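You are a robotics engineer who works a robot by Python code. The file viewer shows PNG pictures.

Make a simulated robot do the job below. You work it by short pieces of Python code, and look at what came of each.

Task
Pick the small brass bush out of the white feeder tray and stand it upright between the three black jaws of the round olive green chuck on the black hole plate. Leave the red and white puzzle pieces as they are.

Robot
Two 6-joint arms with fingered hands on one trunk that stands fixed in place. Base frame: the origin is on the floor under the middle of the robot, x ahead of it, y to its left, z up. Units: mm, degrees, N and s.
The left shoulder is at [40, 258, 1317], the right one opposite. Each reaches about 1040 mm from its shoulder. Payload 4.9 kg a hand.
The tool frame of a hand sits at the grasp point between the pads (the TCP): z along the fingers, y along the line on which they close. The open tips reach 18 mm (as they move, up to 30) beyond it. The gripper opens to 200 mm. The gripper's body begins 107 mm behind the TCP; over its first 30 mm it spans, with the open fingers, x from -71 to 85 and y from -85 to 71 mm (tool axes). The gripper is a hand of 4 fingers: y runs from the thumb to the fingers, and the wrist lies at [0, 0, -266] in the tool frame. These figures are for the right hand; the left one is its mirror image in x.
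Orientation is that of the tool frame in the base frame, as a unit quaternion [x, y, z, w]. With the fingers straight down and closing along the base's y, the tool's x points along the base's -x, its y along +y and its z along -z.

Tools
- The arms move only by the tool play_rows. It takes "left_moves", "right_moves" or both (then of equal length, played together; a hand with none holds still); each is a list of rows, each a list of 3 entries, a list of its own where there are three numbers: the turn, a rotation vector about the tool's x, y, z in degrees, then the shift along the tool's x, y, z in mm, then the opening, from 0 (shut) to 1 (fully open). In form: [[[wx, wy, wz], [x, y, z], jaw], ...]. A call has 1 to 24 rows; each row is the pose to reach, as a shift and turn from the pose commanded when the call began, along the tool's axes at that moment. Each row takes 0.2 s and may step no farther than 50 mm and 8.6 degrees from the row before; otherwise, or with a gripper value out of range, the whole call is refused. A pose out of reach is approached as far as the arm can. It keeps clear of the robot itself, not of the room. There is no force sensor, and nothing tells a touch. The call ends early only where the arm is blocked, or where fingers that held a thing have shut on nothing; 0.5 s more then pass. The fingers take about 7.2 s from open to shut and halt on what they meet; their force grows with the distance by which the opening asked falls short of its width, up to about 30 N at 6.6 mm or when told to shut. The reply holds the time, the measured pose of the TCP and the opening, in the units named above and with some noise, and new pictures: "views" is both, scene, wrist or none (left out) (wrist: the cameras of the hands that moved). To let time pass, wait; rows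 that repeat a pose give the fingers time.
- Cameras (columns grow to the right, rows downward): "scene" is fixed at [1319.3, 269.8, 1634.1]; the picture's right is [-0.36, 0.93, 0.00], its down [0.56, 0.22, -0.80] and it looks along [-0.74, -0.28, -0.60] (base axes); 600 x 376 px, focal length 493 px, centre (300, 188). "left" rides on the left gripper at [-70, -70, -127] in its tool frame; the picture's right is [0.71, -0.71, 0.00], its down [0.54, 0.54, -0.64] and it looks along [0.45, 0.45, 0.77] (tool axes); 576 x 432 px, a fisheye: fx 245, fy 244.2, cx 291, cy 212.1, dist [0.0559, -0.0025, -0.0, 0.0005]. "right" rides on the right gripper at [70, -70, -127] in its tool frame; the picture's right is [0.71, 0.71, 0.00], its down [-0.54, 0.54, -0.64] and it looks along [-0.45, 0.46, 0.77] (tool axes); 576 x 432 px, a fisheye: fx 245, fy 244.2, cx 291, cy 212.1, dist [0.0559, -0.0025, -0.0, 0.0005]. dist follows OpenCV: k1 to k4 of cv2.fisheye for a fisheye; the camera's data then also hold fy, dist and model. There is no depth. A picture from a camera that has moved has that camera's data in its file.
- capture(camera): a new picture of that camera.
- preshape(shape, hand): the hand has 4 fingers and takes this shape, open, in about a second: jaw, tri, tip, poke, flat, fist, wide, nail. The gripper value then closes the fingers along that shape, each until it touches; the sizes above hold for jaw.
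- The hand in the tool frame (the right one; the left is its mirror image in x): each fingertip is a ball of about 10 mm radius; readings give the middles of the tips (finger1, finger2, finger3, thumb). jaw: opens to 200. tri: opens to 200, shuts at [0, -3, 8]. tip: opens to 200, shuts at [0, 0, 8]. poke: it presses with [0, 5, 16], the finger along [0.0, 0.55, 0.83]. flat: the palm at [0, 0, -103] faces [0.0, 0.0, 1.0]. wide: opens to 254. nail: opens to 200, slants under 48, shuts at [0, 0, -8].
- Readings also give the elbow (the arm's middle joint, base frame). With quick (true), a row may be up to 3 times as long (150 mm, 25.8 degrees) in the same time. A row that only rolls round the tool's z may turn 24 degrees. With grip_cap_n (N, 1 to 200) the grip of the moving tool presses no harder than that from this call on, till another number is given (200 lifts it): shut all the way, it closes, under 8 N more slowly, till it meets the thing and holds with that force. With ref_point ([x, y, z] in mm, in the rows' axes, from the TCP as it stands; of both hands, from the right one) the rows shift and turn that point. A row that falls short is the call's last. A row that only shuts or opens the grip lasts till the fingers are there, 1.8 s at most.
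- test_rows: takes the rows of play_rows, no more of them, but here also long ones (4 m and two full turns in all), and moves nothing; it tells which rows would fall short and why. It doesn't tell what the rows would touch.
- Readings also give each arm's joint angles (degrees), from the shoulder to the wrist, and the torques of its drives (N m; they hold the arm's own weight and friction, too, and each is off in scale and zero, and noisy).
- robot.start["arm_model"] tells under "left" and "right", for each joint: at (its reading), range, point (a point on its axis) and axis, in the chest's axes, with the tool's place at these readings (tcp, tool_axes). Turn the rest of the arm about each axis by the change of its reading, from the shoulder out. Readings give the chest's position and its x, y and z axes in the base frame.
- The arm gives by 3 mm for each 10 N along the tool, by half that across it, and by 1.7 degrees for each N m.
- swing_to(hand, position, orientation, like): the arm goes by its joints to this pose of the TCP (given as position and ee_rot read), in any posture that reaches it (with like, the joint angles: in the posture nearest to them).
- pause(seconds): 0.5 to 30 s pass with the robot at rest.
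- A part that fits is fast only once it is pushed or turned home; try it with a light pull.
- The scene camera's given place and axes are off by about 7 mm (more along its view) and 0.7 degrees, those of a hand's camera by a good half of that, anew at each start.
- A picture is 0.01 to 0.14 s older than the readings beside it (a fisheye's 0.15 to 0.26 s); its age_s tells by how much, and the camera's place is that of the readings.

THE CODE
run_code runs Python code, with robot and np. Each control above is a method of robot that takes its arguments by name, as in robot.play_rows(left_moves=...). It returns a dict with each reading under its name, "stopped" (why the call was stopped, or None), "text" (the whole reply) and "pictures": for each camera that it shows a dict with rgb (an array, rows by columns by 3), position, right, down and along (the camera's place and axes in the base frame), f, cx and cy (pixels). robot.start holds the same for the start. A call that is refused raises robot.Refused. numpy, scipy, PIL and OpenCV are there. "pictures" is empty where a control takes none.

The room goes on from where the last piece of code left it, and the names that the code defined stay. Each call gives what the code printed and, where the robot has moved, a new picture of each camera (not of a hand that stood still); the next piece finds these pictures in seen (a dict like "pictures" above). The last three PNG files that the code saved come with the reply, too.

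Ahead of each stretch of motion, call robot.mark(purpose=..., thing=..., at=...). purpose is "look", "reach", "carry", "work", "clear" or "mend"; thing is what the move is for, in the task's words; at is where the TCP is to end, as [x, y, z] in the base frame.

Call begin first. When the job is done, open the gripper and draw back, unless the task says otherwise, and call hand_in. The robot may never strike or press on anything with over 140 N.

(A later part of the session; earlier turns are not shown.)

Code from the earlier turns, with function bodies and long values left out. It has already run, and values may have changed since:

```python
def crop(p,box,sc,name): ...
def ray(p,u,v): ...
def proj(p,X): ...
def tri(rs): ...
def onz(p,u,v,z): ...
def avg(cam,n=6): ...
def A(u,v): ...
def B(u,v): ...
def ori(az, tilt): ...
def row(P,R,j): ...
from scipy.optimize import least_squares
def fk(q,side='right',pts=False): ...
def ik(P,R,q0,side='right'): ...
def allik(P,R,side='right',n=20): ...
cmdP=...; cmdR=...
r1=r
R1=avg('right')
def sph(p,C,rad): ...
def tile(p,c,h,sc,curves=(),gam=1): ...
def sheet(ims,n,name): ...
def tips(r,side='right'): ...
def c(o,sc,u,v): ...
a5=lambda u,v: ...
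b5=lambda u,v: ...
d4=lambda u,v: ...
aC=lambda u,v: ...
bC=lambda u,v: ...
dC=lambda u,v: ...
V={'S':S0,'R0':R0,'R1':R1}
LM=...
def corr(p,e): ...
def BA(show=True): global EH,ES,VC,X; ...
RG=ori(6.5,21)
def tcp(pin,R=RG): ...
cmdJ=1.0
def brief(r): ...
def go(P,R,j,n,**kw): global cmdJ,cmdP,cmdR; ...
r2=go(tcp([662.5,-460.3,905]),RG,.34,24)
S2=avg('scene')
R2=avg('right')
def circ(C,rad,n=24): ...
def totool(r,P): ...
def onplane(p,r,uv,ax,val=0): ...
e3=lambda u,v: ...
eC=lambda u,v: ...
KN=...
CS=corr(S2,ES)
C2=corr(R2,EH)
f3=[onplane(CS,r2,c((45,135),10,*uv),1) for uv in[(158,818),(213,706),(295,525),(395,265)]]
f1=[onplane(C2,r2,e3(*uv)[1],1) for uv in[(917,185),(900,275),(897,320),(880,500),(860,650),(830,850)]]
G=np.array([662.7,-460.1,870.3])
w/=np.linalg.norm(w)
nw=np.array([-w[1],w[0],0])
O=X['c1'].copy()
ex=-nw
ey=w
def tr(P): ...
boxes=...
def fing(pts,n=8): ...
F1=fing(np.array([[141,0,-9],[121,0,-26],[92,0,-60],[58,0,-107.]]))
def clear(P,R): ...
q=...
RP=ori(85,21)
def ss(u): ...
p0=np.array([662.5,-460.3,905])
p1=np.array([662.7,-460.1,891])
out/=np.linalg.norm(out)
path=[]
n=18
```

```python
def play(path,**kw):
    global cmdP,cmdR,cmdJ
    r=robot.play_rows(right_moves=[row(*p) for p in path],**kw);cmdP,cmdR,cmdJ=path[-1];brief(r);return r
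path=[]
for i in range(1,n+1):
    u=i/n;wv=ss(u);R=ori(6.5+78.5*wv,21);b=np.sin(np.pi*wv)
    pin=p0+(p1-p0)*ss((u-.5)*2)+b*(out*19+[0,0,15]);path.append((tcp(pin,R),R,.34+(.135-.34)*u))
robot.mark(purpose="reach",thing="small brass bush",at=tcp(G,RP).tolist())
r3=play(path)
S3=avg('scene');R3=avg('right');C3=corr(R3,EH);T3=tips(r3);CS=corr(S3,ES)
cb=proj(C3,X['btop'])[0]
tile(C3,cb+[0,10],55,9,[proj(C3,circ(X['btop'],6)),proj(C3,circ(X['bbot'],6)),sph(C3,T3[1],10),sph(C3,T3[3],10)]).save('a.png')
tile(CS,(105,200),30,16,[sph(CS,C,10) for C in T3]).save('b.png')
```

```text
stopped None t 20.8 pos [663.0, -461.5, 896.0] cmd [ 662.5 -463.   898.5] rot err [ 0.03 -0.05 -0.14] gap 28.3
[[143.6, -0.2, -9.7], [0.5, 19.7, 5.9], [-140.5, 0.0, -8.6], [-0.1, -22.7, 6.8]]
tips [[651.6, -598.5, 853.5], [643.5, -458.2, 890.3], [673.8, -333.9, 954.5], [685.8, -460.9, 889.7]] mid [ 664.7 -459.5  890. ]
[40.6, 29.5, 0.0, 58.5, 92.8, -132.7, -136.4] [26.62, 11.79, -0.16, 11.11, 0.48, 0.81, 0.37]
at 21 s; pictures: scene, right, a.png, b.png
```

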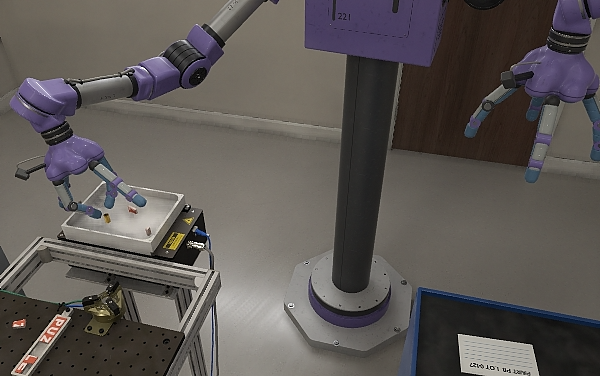

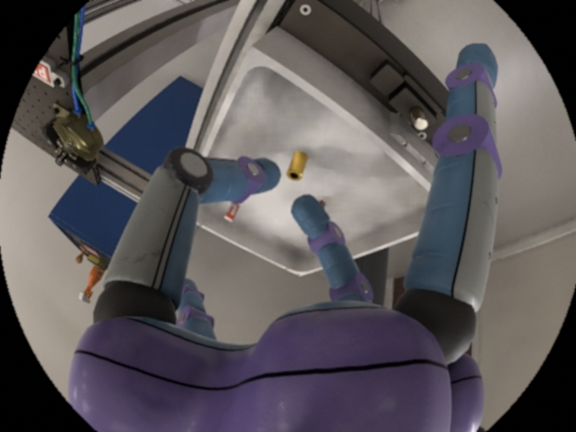

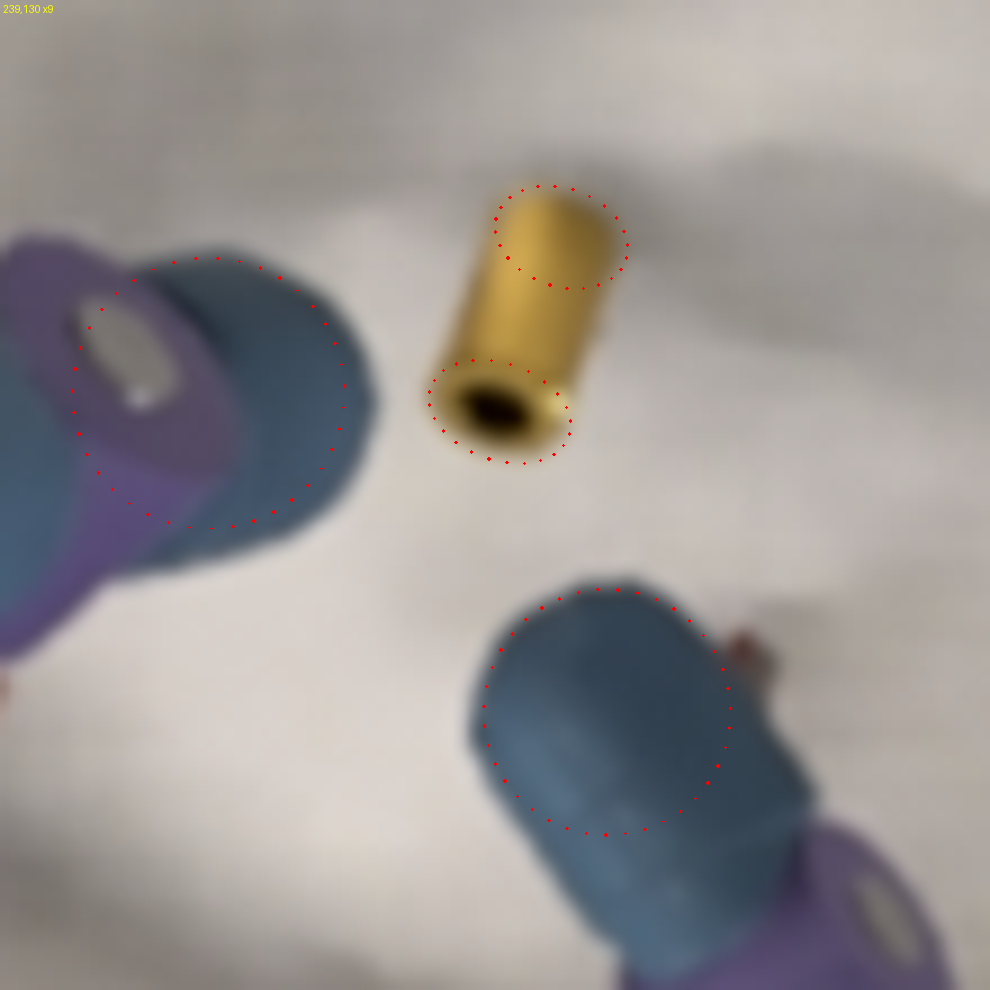

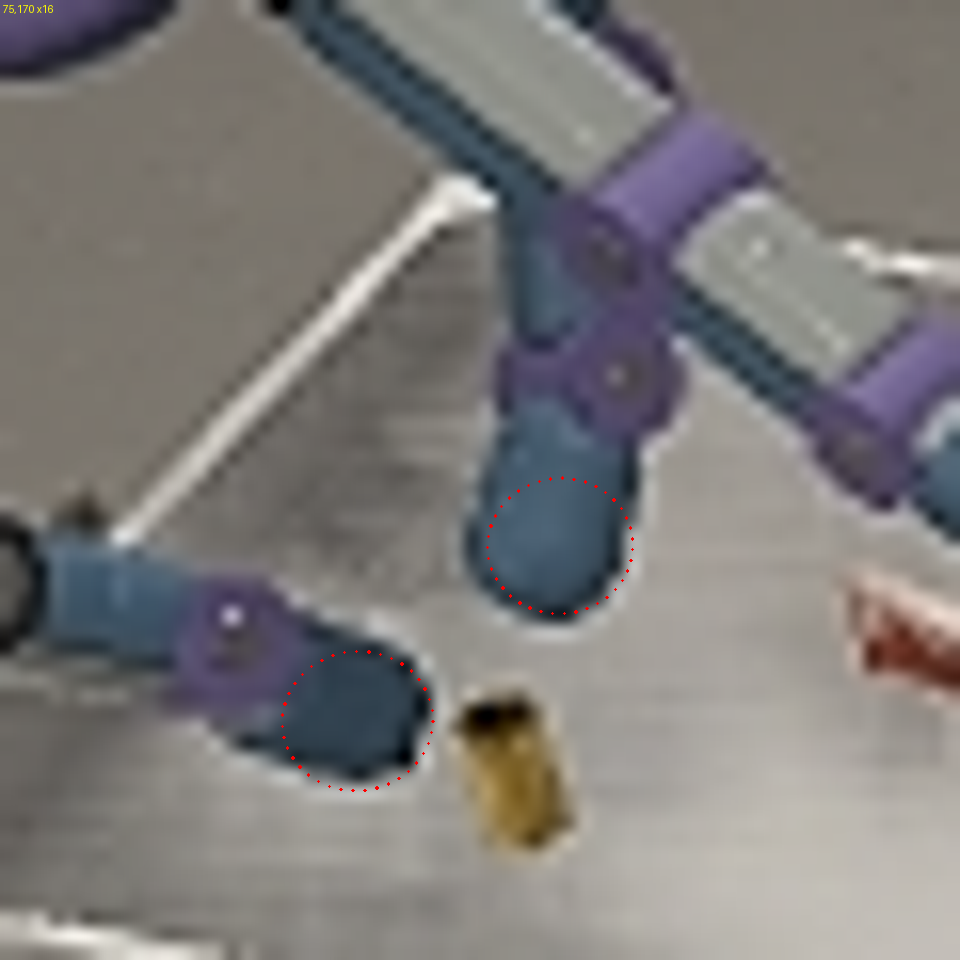

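```python
V['R3']=R3;g9=lambda u,v:('R3',c((239,130),9,u,v))
LM['btop'].append(g9(498,410));LM['bbot'].append(g9(556,238))
BA(False);print(EH.round(2),X['btop'].round(1),X['bbot'].round(1))
th=tri([ray(VC['R3'],*g9(228,402)[1]),ray(VC['S'],*c((75,170),16,355,712))]);f2=tri([ray(VC['R3'],*g9(603,708)[1]),ray(VC['S'],*c((75,170),16,548,545))])
print(th,f2,(th[0]+f2[0])/2)
print('cam in tool',totool(r3,R3['position']),totool(r2,R2['position']),totool(r1,R1['position']))
tile(C3,(75,140),35,14,[proj(C3,X[n]) for n in('sA','sB','sC','pad','pinA','pinB')],gam=.7).save('a.png')
crop(R3,(340,20,520,220),5,'b.png')
```

```text
[ 3.41  1.01 -3.91 -0.38 -0.25 -0.45] [ 662.7 -459.9  872.5] [ 663.  -459.9  850.9]
(array([ 684.6, -462.1,  890.2]), [0.2, 0.2]) (array([ 644.7, -459.2,  891.1]), [0.1, 0.1]) [ 664.65 -460.65  890.65]
cam in tool [  70.25001425  -69.08361679 -128.29107291] [  69.19627138  -69.68705272 -127.10193039] [  70.03750777  -67.95311293 -126.01464973]
at 21 s; pictures: a.png, b.png
```

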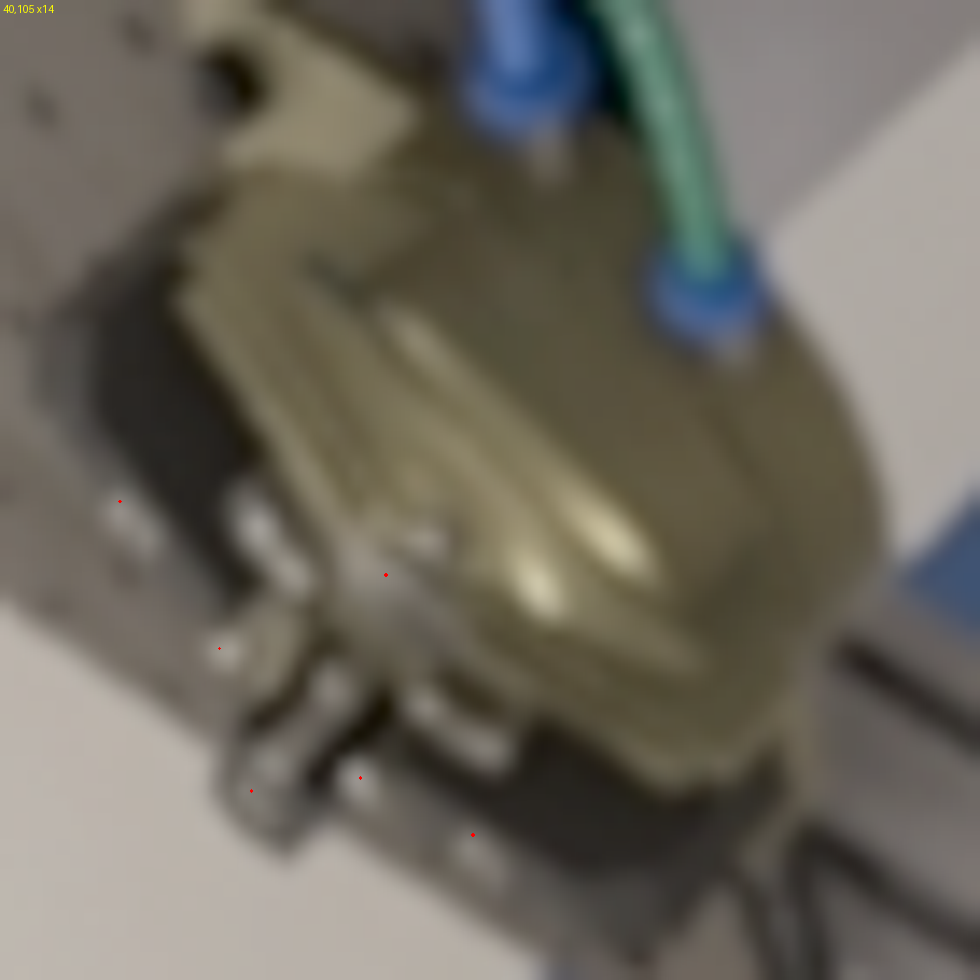

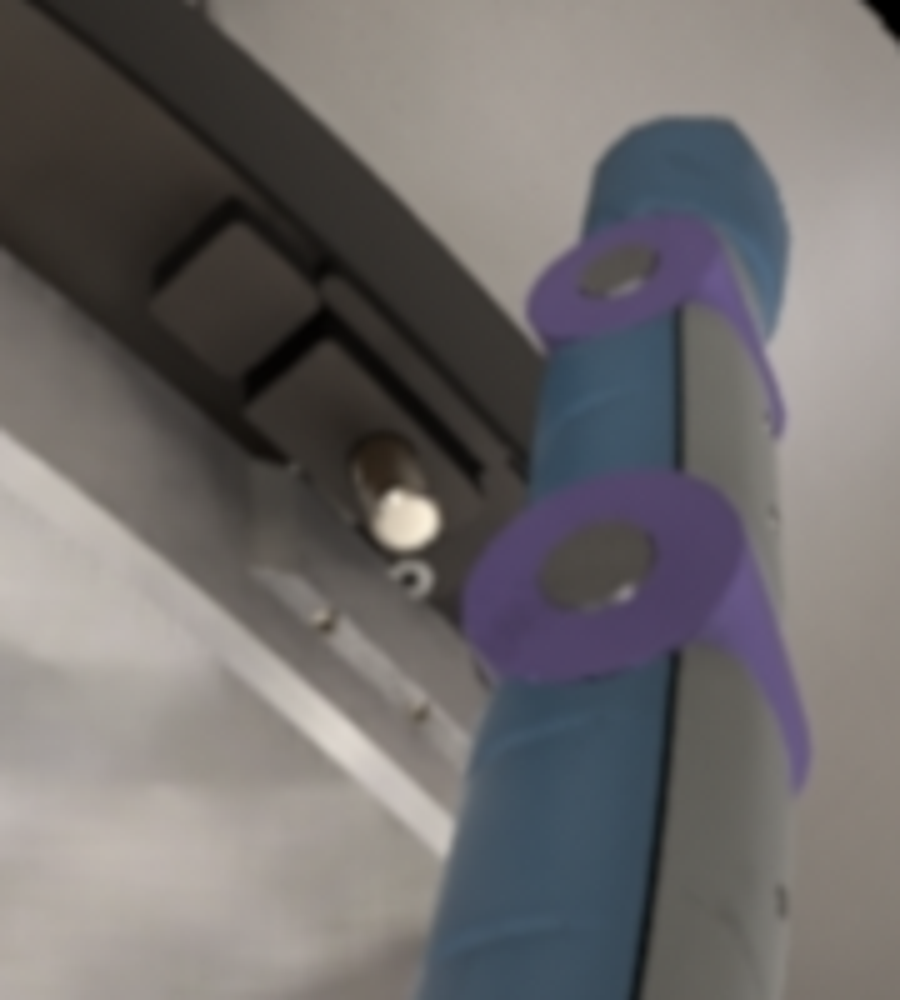

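```python
gC=lambda u,v:('R3',c((40,105),14,u,v))
for n_,o in {'sB':gC(128,520),'pinB':gC(225,650),'pinA':gC(355,780),'sA':gC(478,850),'pad':gC(405,600),'knob':('R3',c((340,20),5,407,520))}.items():LM[n_].append(o)
BA(False);print({k:X[k].round(1).tolist() for k in('btop','sA','sB','sC','pad','pinA','pinB')})
Pg=cmdP+[-1.8,0.4,-20.5]
robot.mark(purpose="reach",thing="small brass bush",at=Pg.tolist())
r4=go(Pg,RP,cmdJ,6)
S4=avg('scene');R4=avg('right');C4=corr(R4,EH);T4=tips(r4);CS=corr(S4,ES)
tile(C4,(294,185),55,9,[proj(C4,circ(X['btop'],6)),proj(C4,circ(X['bbot'],6))]).save('a.png')
tile(CS,(105,210),30,16,[sph(CS,C,10) for C in T4]).save('b.png')
```

```text
{'btop': [662.5, -459.8, 872.0], 'sA': [854.9, -292.2, 897.6], 'sB': [892.8, -308.6, 897.9], 'sC': [886.8, -267.7, 898.2], 'pad': [877.6, -291.5, 883.1], 'pinA': [868.5, -290.0, 898.4], 'pinB': [882.6, -298.0, 898.8]}
stopped None t 22.2 pos [661.7, -463.3, 877.4] cmd [ 660.7 -462.6  878. ] rot err [ 0.03 -0.05 -0.14] gap 26.8
[[145.7, 0.0, -12.5], [-0.2, 22.6, 8.2], [-145.9, 0.1, -13.0], [0.3, -23.4, 6.9]]
tips [[649.8, -603.3, 836.7], [639.5, -458.3, 869.8], [672.7, -332.3, 941.9], [685.2, -463.1, 870.9]] mid [ 662.3 -460.7  870.3]
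[39.7, 29.1, 0.0, 57.3, 90.4, -129.6, -139.5] [26.08, 12.21, -0.18, 11.2, 0.51, 0.8, 0.42]
at 22 s; pictures: scene, right, a.png, b.png
```

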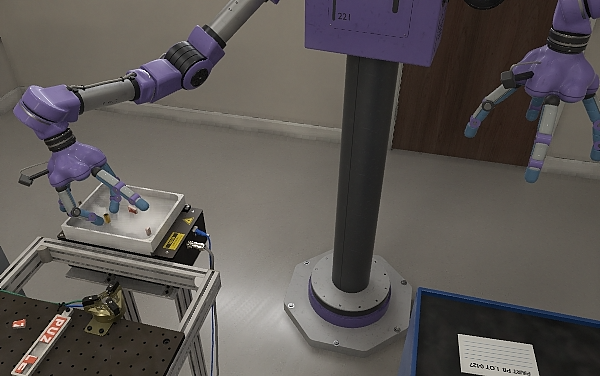

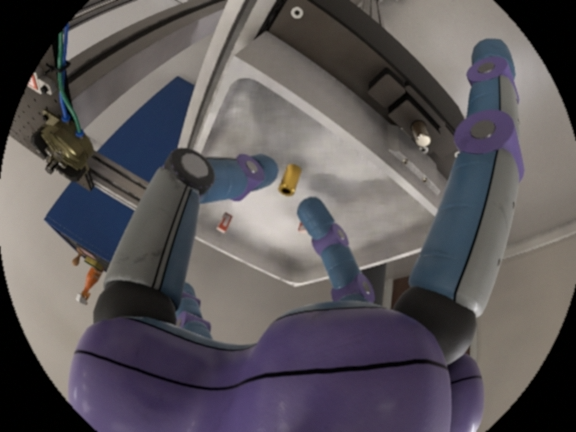

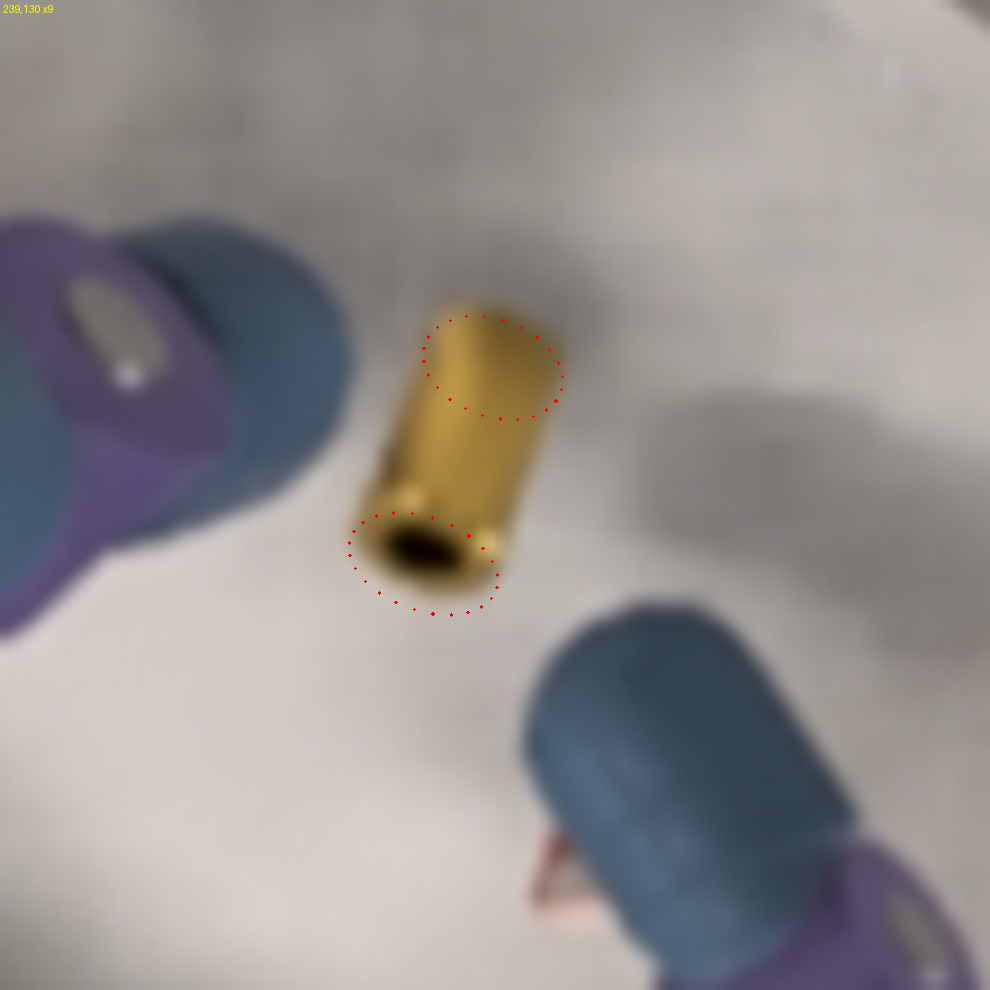

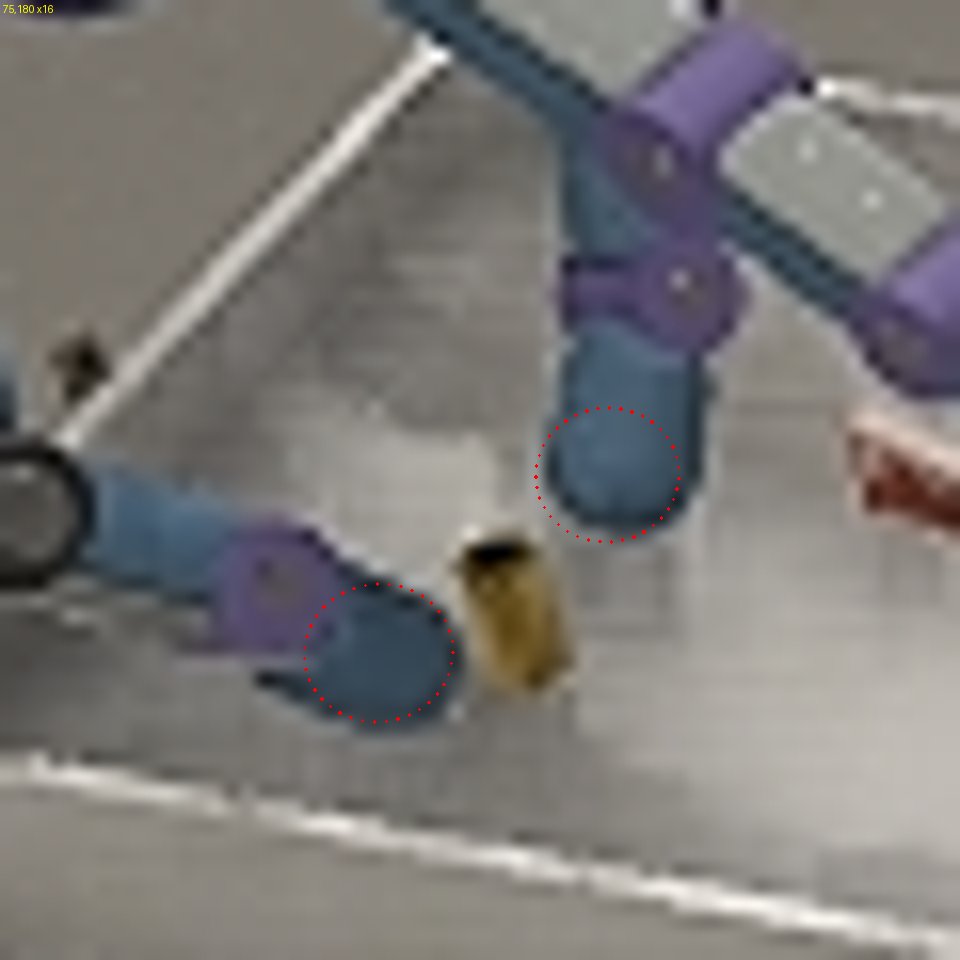

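```python
h9=lambda u,v:c((239,130),9,u,v)
th=tri([ray(C4,*h9(207,365)),ray(CS,*c((75,180),16,385,658))]);f2=tri([ray(C4,*h9(657,728)),ray(CS,*c((75,180),16,618,463))]);bt=tri([ray(C4,*h9(424,548)),ray(CS,105.36,214.07)])
print(th,f2,(th[0]+f2[0])/2,bt)
print(totool(r4,R4['position']))
```

```text
(array([ 685.6, -462. ,  870.3]), [0.2, 0.2]) (array([ 636.8, -458.2,  870.2]), [0.2, 0.2]) [ 661.2  -460.1   870.25] (array([ 662.8, -460.6,  871.7]), [0.7, 0.7])
[  68.76063486  -69.0648824  -128.25368265]
at 22 s; pictures: none, as the robot has not moved
```

```python
Pg=cmdP+[0.7,0.1,-0.7]
robot.mark(purpose="reach",thing="small brass bush",at=Pg.tolist())
r5=play([(Pg,RP,.12),(Pg,RP,0.)],grip_cap_n=6)
S5=avg('scene');R5=avg('right');C5=corr(R5,EH);T5=tips(r5);CS=corr(S5,ES)
tile(C5,(294,185),55,9,[proj(C5,circ(X['btop'],6)),proj(C5,circ(X['bbot'],6))]).save('a.png')
tile(CS,(105,210),30,16,[sph(CS,C,10) for C in T5]).save('b.png')
```

```text
stopped None t 23.9 pos [661.5, -463.0, 878.0] cmd [ 661.4 -462.5  877.3] rot err [ 0.03 -0.05 -0.14] gap 8.4
[[133.1, 0.4, -1.6], [0.0, 13.3, 7.6], [-135.1, -0.1, -4.5], [0.5, -13.5, 8.3]]
tips [[650.6, -587.3, 831.7], [648.5, -459.1, 870.9], [672.1, -339.0, 930.7], [675.2, -461.6, 870.1]] mid [ 661.8 -460.4  870.5]
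[39.6, 29.1, 0.0, 57.3, 90.3, -129.4, -139.7] [27.16, 11.54, -0.16, 10.34, 0.44, 0.85, 0.3]
at 24 s; pictures: scene, right, a.png, b.png
```

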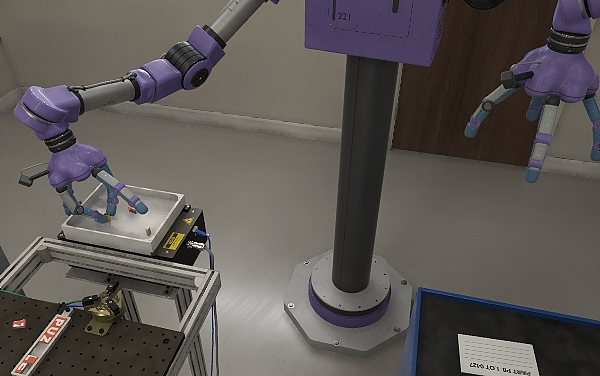

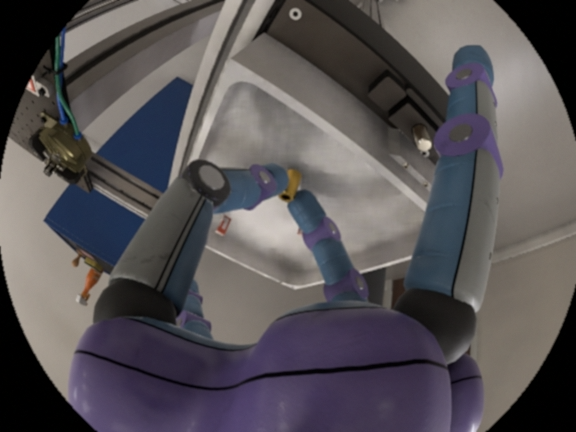

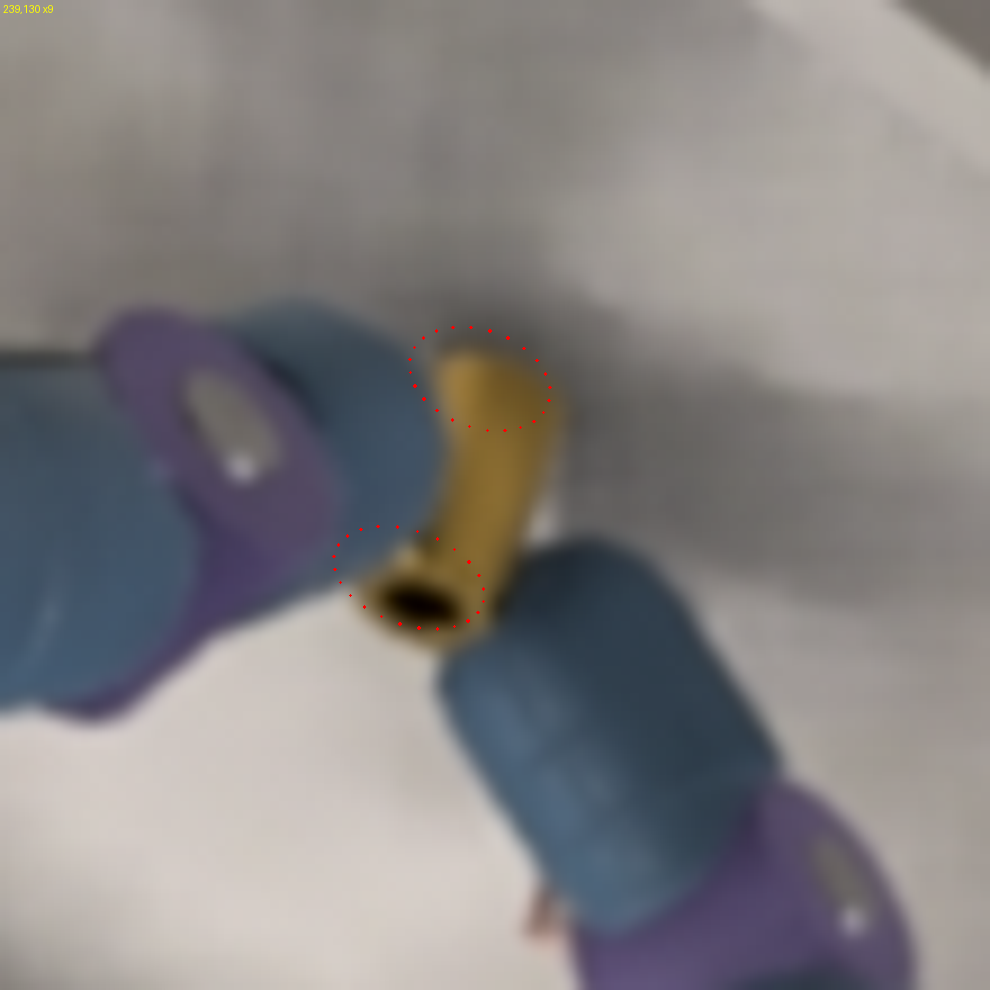

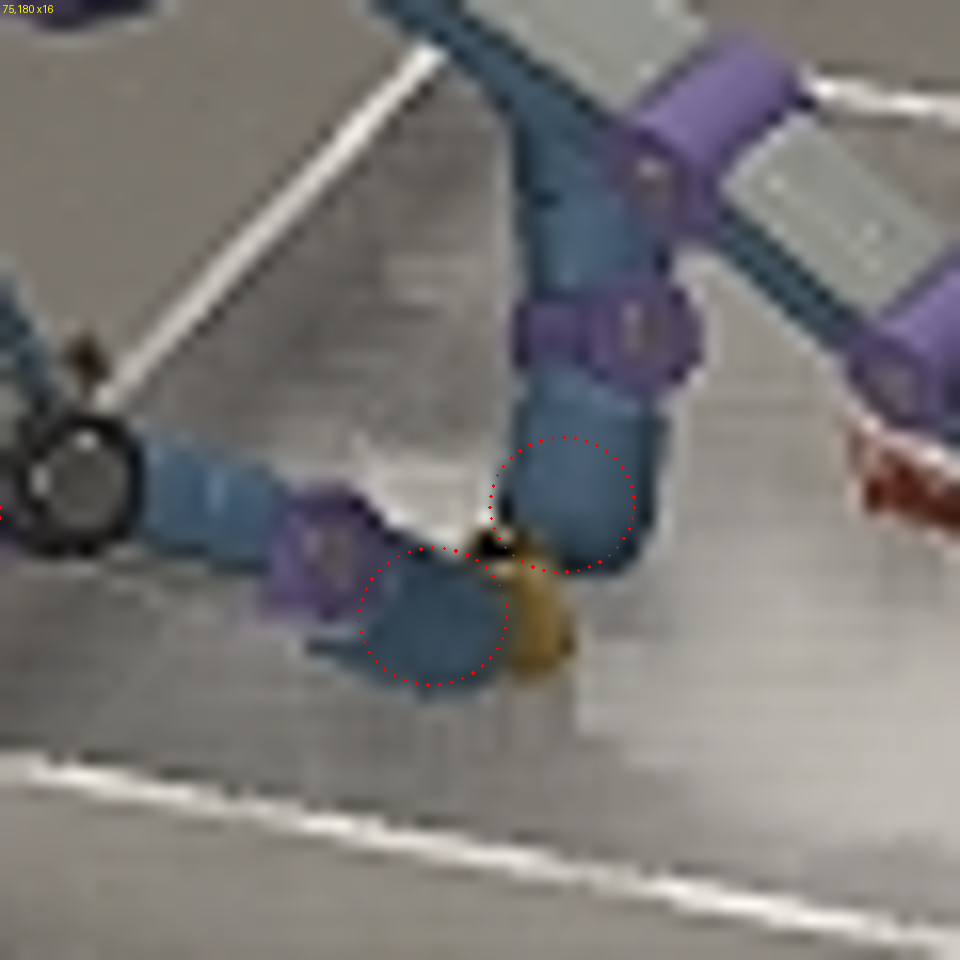

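```python
robot.mark(purpose="carry",thing="small brass bush",at=tcp([878.2,-289.5,906],RG).tolist())
r6=go(cmdP+[0,0,70],RP,0.,10)
S6=avg('scene');R6=avg('right');C6=corr(R6,EH);T6=tips(r6);CS=corr(S6,ES)
tile(C6,(294,185),55,9,[proj(C6,circ(X['btop']+[0,0,72],6)),proj(C6,circ(X['bbot']+[0,0,72],6))]).save('a.png')
tile(CS,proj(CS,X['btop']+[0,0,65])[0],20,24,[proj(CS,X['btop']+[0,0,72]),proj(CS,circ(X['bbot']+[0,0,72],6))]).save('b.png')
```

```text
stopped None t 26.4 pos [662.2, -463.3, 947.2] cmd [ 661.4 -462.5  947.3] rot err [ 0.12  0.03 -0.16] gap 7.7
[[116.3, -0.1, 6.0], [-0.4, 14.4, 8.2], [-115.7, -0.1, 5.6], [0.5, -13.5, 8.3]]
tips [[653.4, -569.4, 900.0], [648.2, -458.8, 939.6], [671.6, -353.7, 983.4], [675.9, -462.0, 939.3]] mid [ 662.  -460.4  939.5]
[42.5, 30.8, 0.0, 62.4, 101.0, -142.1, -126.7] [27.07, 11.99, 0.03, 10.19, 0.65, 0.73, 0.4]
at 26 s; pictures: scene, right, a.png, b.png
```

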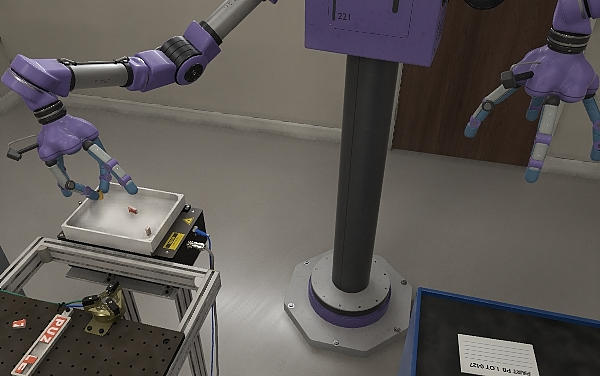

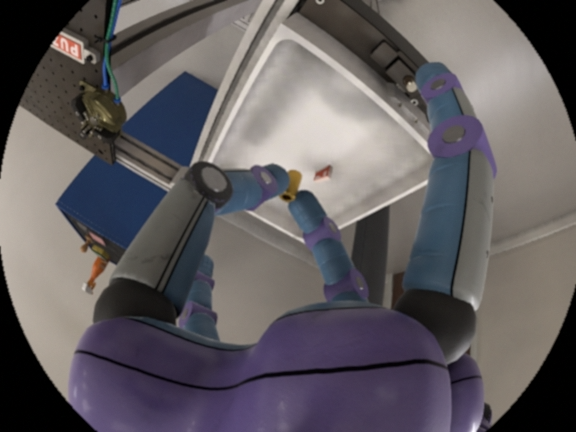

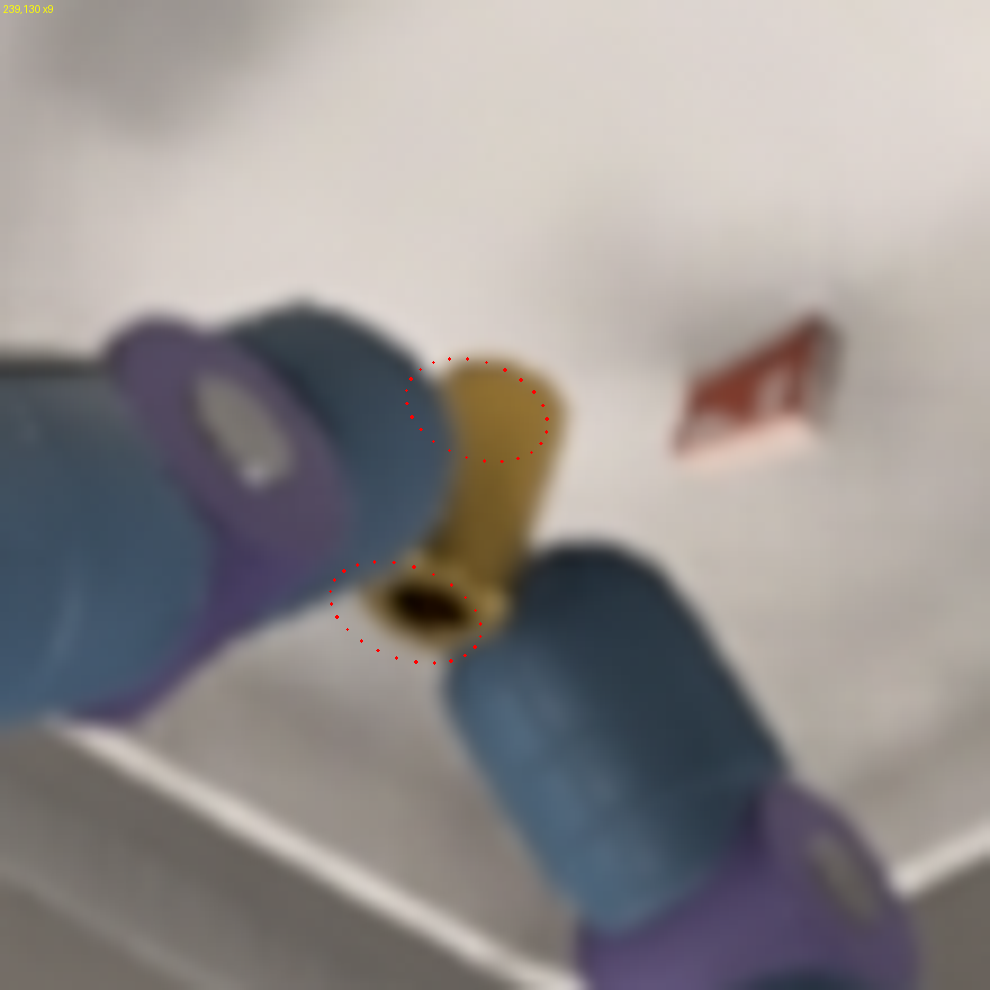

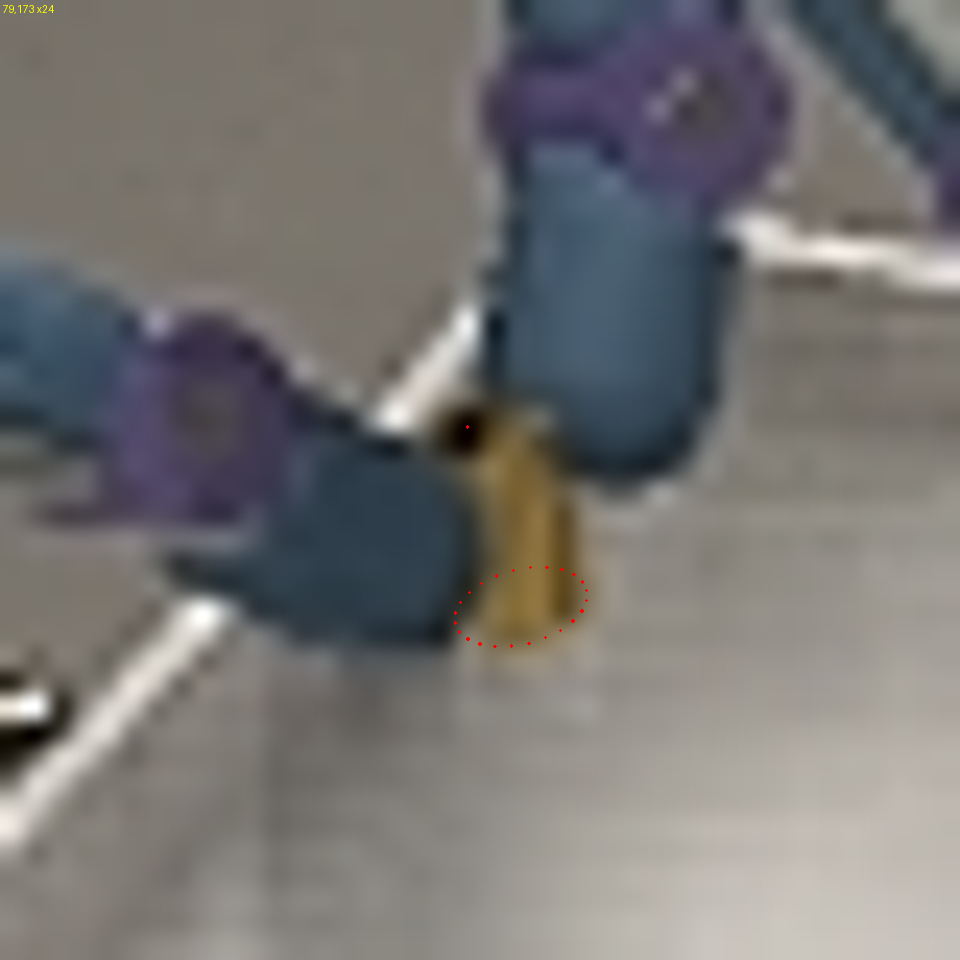

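```python
bt=tri([ray(C6,*h9(433,605)),ray(CS,*c((79,173),24,470,435))]);bb=tri([ray(C6,*h9(497,408)),ray(CS,*c((79,173),24,523,620))]);print(bt,bb)
BT=RP.inv().apply(bt[0]-cmdP);BB=RP.inv().apply(bb[0]-cmdP);print(BT,BB)
CC=(X['sA']+X['sB']+X['sC'])/3;print(CC)
b0=bb[0];b1=np.array([CC[0],CC[1],909.]);path=[];n=18;q=np.array(r6['right_joint angles'])
for i in range(1,n+1):
    u=i/n;R=ori(85-78.5*ss(u*1.15),21);b=b0+(b1-b0)*ss(u*1.12);b[2]=b0[2]+(b1[2]-b0[2])*ss((u-.7)/.3)+14*np.sin(np.pi*u)**2
    P=b-R.apply(BB);path.append((P,R,0.));q,e=ik(P,R,q);print(b.round(),tr(P+R.apply([113,0,7])).round(),q.round(),round(e,1))
print(robot.test_rows(right_moves=[row(*p) for p in path])['text'])
```

```text
(array([ 661.3, -460.8,  942.3]), [0.4, 0.4]) (array([ 661.9, -460.4,  920.6]), [0.7, 0.7])
[0.24452364 0.19427152 5.22827368] [ 7.60027686 -0.368583   25.64851094]
[ 878.15710541 -289.52362158  897.88002937]
[ 664. -458.  921.] [[ 85. -31. 901.]] [  42.   31.    0.   63.  100. -141. -126.] 0.0
[ 671. -453.  922.] [[ 88. -25. 902.]] [  43.   30.    0.   63.   99. -140. -124.] 0.0
[ 682. -445.  924.] [[ 93. -16. 904.]] [  43.   29.    0.   63.   96. -138. -122.] 0.0
[ 695. -434.  926.] [[ 99.  -3. 906.]] [  43.   28.    0.   63.   93. -135. -118.] 0.0
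[ 712. -421.  929.] [[106.  13. 908.]] [  44.   26.    0.   64.   88. -131. -114.] 0.0
[ 730. -407.  931.] [[116.  32. 911.]] [  45.   24.    0.   64.   83. -128. -109.] 0.0
[ 749. -391.  933.] [[127.  54. 913.]] [  46.   21.    0.   63.   77. -124. -104.] 0.0
[ 769. -376.  934.] [[139.  78. 914.]] [  47.   18.    0.   62.   71. -120.  -98.] 0.0
[ 789. -360.  935.] [[153. 103. 914.]] [  49.   16.    0.   61.   64. -116.  -93.] 0.0
[ 809. -344.  934.] [[169. 127. 914.]] [  50.   13.    0.   58.   58. -112.  -88.] 0.0
[ 827. -330.  933.] [[184. 151. 913.]] [  52.   10.    0.   55.   51. -108.  -83.] 0.0
[ 844. -317.  931.] [[199. 172. 911.]] [  55.    8.    0.   51.   45. -104.  -79.] 0.0
[ 857. -306.  929.] [[213. 191. 908.]] [  57.    6.    0.   46.   40. -100.  -75.] 0.0
[ 868. -297.  924.] [[225. 204. 904.]] [ 59.   4.   0.  42.  36. -97. -73.] 0.0
[ 875. -292.  919.] [[232. 213. 899.]] [ 61.   4.   0.  38.  33. -94. -72.] 0.0
[ 878. -290.  914.] [[235. 215. 894.]] [ 62.   3.   0.  36.  32. -92. -72.] 0.0
[ 878. -290.  910.] [[235. 215. 890.]] [ 62.   3.   0.  36.  32. -91. -72.] 0.0
[ 878. -290.  909.] [[235. 215. 889.]] [ 62.   3.   0.  35.  32. -91. -73.] 0.0
every row is in reach
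right fingertips at the last pose, as now bent (base frame): [[771.0, -301.0, 889.0], [877.0, -275.0, 928.0], [986.0, -277.0, 972.0], [880.0, -302.0, 928.0]]
at 26 s; pictures: scene
```

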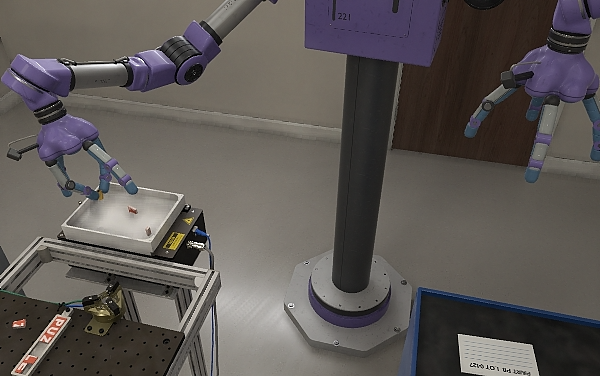

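```python
robot.mark(purpose="carry",thing="small brass bush",at=(np.array([CC[0],CC[1],885])-RG.apply(BB)).tolist())
r7=play(path)
S7=avg('scene',4);R7=avg('right',4)
```

```text
stopped None t 30.2 pos [876.1, -287.2, 935.4] cmd [ 876.  -289.4  935.7] rot err [ 0.07 -0.24  0.07] gap 7.7
[[116.3, -0.1, 6.0], [-0.4, 14.4, 8.2], [-115.7, -0.1, 5.6], [0.5, -13.5, 8.3]]
tips [[770.6, -299.2, 887.7], [877.8, -272.5, 927.9], [985.3, -275.0, 972.1], [880.1, -300.3, 927.5]] mid [ 879.  -286.4  927.7]
[61.4, 3.2, 0.0, 35.6, 31.7, -90.9, -72.2] [34.65, 2.07, -0.31, 12.64, 0.08, 0.87, 0.39]
at 30 s; pictures: scene, right
```

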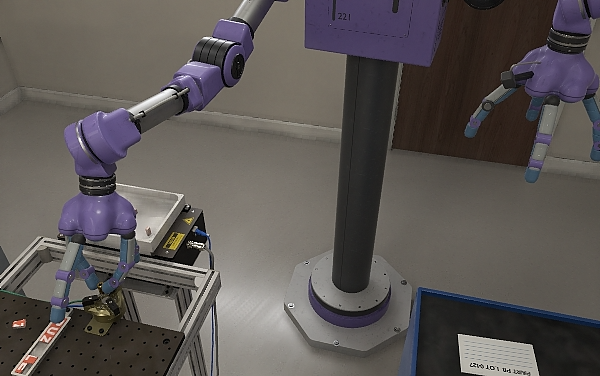

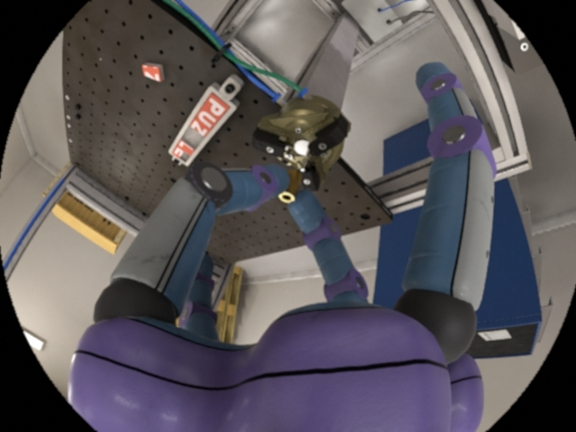

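```python
C7=corr(R7,EH);CS=corr(S7,ES)
ov=lambda C:[proj(C,X[n]) for n in('sA','sB','sC','pad','pinA','pinB')]+[proj(C,circ(cmdP+cmdR.apply(BB),5.7)),proj(C,cmdP+cmdR.apply(BT))]
tile(C7,(298,168),50,11,ov(C7),gam=.75).save('a.png')
tile(CS,(104,290),25,20,ov(CS),gam=.75).save('b.png')
```

```text
at 30 s; pictures: a.png, b.png
```

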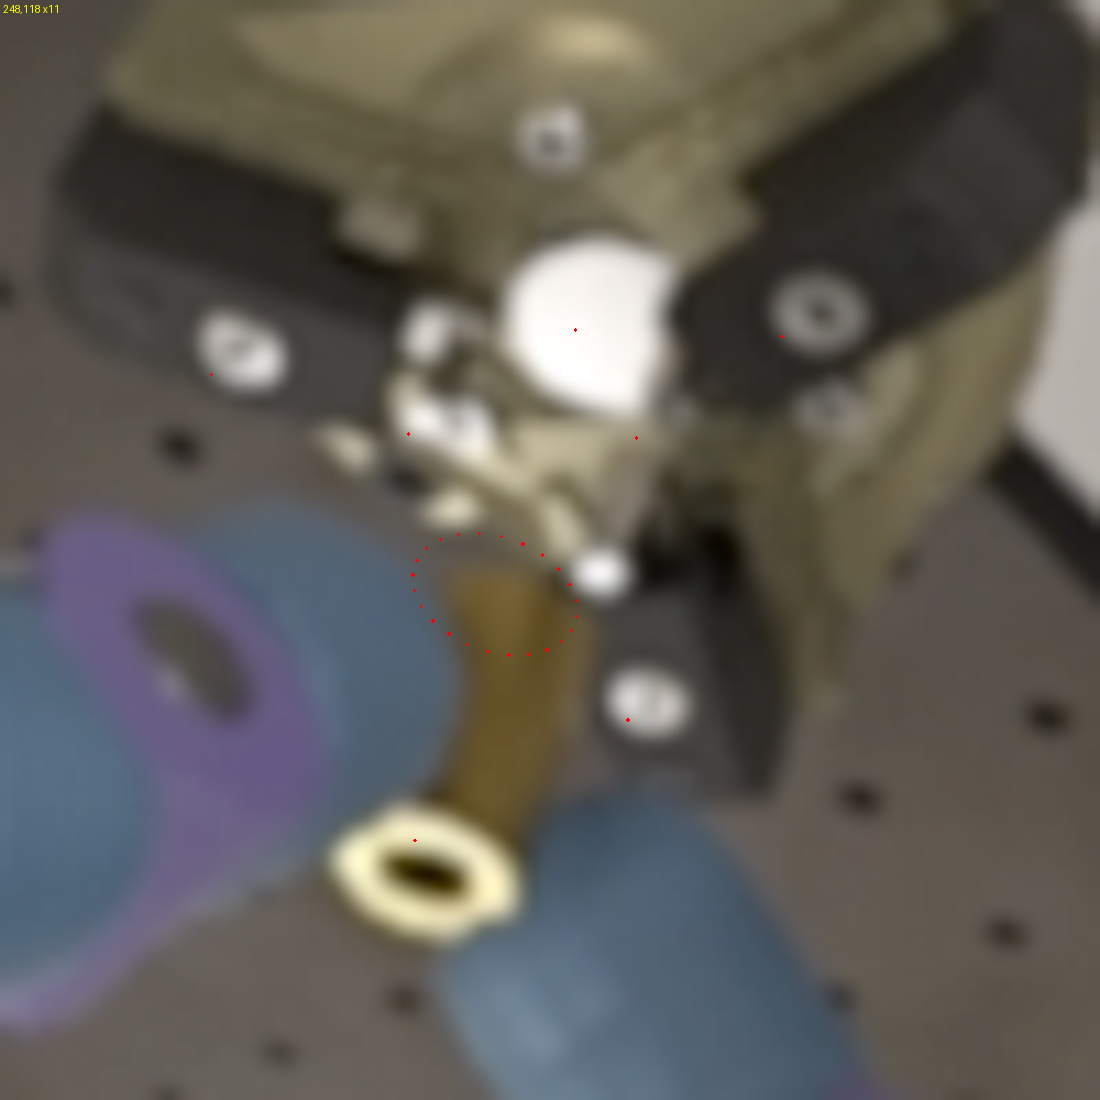

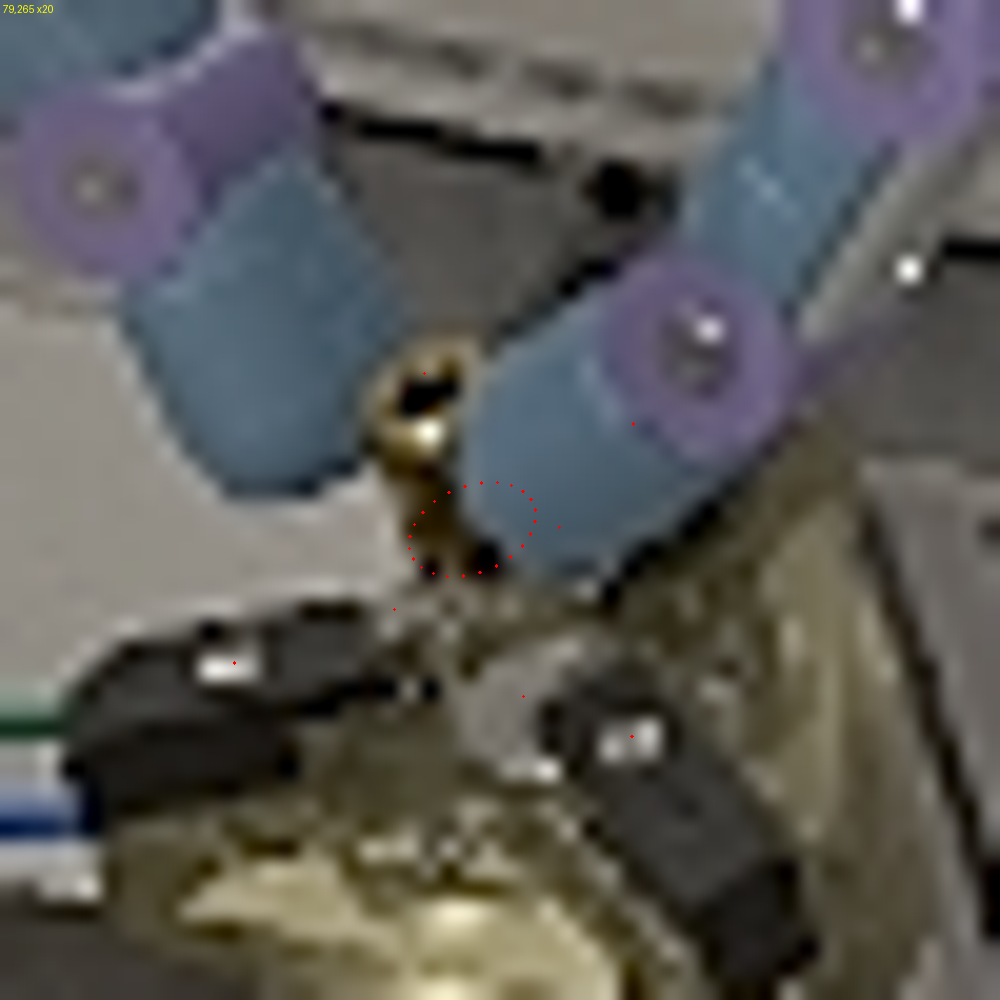

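```python
import inspect
V['R7']=R7;k11=lambda u,v:('R7',c((248,118),11,u,v));s20=lambda u,v:('S',c((79,265),20,u,v))
for n_,o in {'sA':k11(820,312),'sB':k11(243,352),'sC':k11(649,703),'pad':k11(610,325)}.items():LM[n_].append(o)
LM['pad']=[o for o in LM['pad'] if o[0] in('R3','R7')]+[s20(540,700)]
LM['ht']=[k11(426,873),s20(428,392)];LM['hb']=[k11(508,622),s20(472,538)]
def BA2():
    global ES,EH,X,VC
    names=list(LM);hv=[k for k in V if k[0]=='R'];o=12+6*len(hv)
    x0=np.r_[ES,EH,np.zeros(6*len(hv)),np.concatenate([tri([ray(corr(V[k],ES if k=='S' else EH),*uv) for k,uv in LM[n]])[0] for n in names])]
    cams=lambda x:{k:(corr(p,x[:6]) if k[0]=='S' else corr(corr(p,x[6:12]),x[12+6*hv.index(k):18+6*hv.index(k)])) for k,p in V.items()}
    def f(x):
        C=cams(x);res=[x[:6]/[6,6,9,.6,.6,.6],x[6:12]/[3,3,4,.35,.35,.35],x[12:o]/np.tile([.8,.8,.8,.1,.1,.1],len(hv))]
        for i,n in enumerate(names):
            for k,uv in LM[n]:res.append((proj(C[k],x[o+3*i:o+3*i+3])[0]-uv)/.35)
        for k,P,uv,sg in KN:res.append((proj(C[k],P)[0]-uv)/sg)
        return np.concatenate(res)
    z=least_squares(f,x0,loss='soft_l1',f_scale=2);x=z.x
    ES,EH=x[:6],x[6:12];VC=cams(x);X={n:x[o+3*i:o+3*i+3] for i,n in enumerate(names)}
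    print(x[12:o].reshape(-1,6).round(2))
    for n in('sA','sB','sC','pad','pinA','pinB','ht','hb','btop','bbot'):print(n,X[n].round(1),[round(float(np.linalg.norm(proj(VC[k],X[n])[0]-uv)),1) for k,uv in LM[n]])
BA2()
CC=(X['sA']+X['sB']+X['sC'])/3;print('CC',CC.round(1),[np.linalg.norm(X[k]-CC).round(1) for k in('sA','sB','sC')])
for z in(881,882,883,884,885):print('pad',onz(VC['R7'],*k11(610,325)[1],z))
for z in(897,898,899):print('pinC',onz(VC['R7'],*k11(601,573)[1],z))
print('dist cam-top now',np.linalg.norm(X['ht']-VC['R7']['position']),'before',np.linalg.norm(bt[0]-C6['position']))
```

```text
[[-0.25  0.35  0.49 -0.    0.05 -0.13]
 [-0.24 -0.44 -0.66 -0.06 -0.18  0.06]
 [ 1.03 -0.33  0.13  0.04  0.12  0.  ]
 [ 0.52  0.03 -0.29  0.01 -0.    0.05]
 [-0.78  0.5   0.17 -0.02 -0.02 -0.02]]
sA [ 854.2 -292.1  897. ] [0.3, 0.4, 0.2, 0.8, 0.2, 0.4]
sB [ 892.1 -308.4  897.2] [0.7, 0.3, 0.5, 0.6, 0.3, 0.2]
sC [ 886.7 -267.6  897.6] [0.1, 0.1, 0.3, 0.4, 0.1]
pad [ 877.3 -290.   882.3] [0.4, 0.3, 0.1]
pinA [ 868.1 -289.9  897.8] [0.2, 0.6, 0.2, 0.3]
pinB [ 882.2 -297.9  898.2] [0.3, 0.3, 0.1, 0.2]
ht [ 880.4 -286.5  931.6] [0.1, 0.3]
hb [ 880.  -287.5  910.2] [0.0, 0.1]
btop [ 662.3 -459.7  872.2] [0.2, 0.2, 0.2, 0.2, 0.1]
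bbot [ 662.6 -459.7  850.5] [0.1, 0.2, 0.2, 0.2, 0.1]
CC [ 877.7 -289.4  897.3] [np.float64(23.7), np.float64(23.9), np.float64(23.6)]
pad [ 878.5 -289.3  881. ]
pad [ 877.8 -289.8  882. ]
pad [ 877.1 -290.3  883. ]
pad [ 876.4 -290.8  884. ]
pad [ 875.6 -291.3  885. ]
pinC [ 882.1 -279.7  897. ]
pinC [ 881.3 -280.3  898. ]
pinC [ 880.4 -281.   899. ]
dist cam-top now 169.19190002066082 before 169.20241976210835
at 30 s; pictures: none, as the robot has not moved
```

```python
P0=cmdP.copy();d=np.array([-2.6,-2.2,-22.5]);n=10
robot.mark(purpose="carry",thing="small brass bush",at=(P0+d).tolist())
r8=play([(P0+d*[ss(2.5*i/n),ss(2.5*i/n),ss(i/n)],RG,0.) for i in range(1,n+1)])
S8=avg('scene',4);R8=avg('right',4);C8=corr(R8,EH);CS=corr(S8,ES)
ov=lambda C:[proj(C,X[n]) for n in('sA','sB','sC','pad','pinA','pinB')]+[proj(C,circ(X['hb']+d,5.7)),proj(C,X['ht']+d)]
tile(C8,(298,178),50,11,ov(C8),gam=.75).save('a.png')
tile(CS,(104,290),25,20,ov(CS),gam=.75).save('b.png')
```

```text
stopped None t 32.3 pos [873.1, -290.8, 917.2] cmd [ 873.4 -291.6  913.2] rot err [ 0.07 -0.36  0.07] gap 8.0
[[114.8, 0.3, 6.3], [-0.1, 13.2, 8.1], [-115.7, -0.1, 5.6], [0.5, -13.5, 8.3]]
tips [[769.1, -302.2, 869.5], [874.7, -277.3, 909.7], [982.2, -278.6, 954.1], [877.1, -303.9, 909.3]] mid [ 875.9 -290.6  909.5]
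[60.3, 3.5, 0.0, 34.9, 31.1, -88.4, -73.6] [31.1, 2.72, 0.09, 10.72, -0.07, 0.91, 0.32]
at 32 s; pictures: scene, right, a.png, b.png
```

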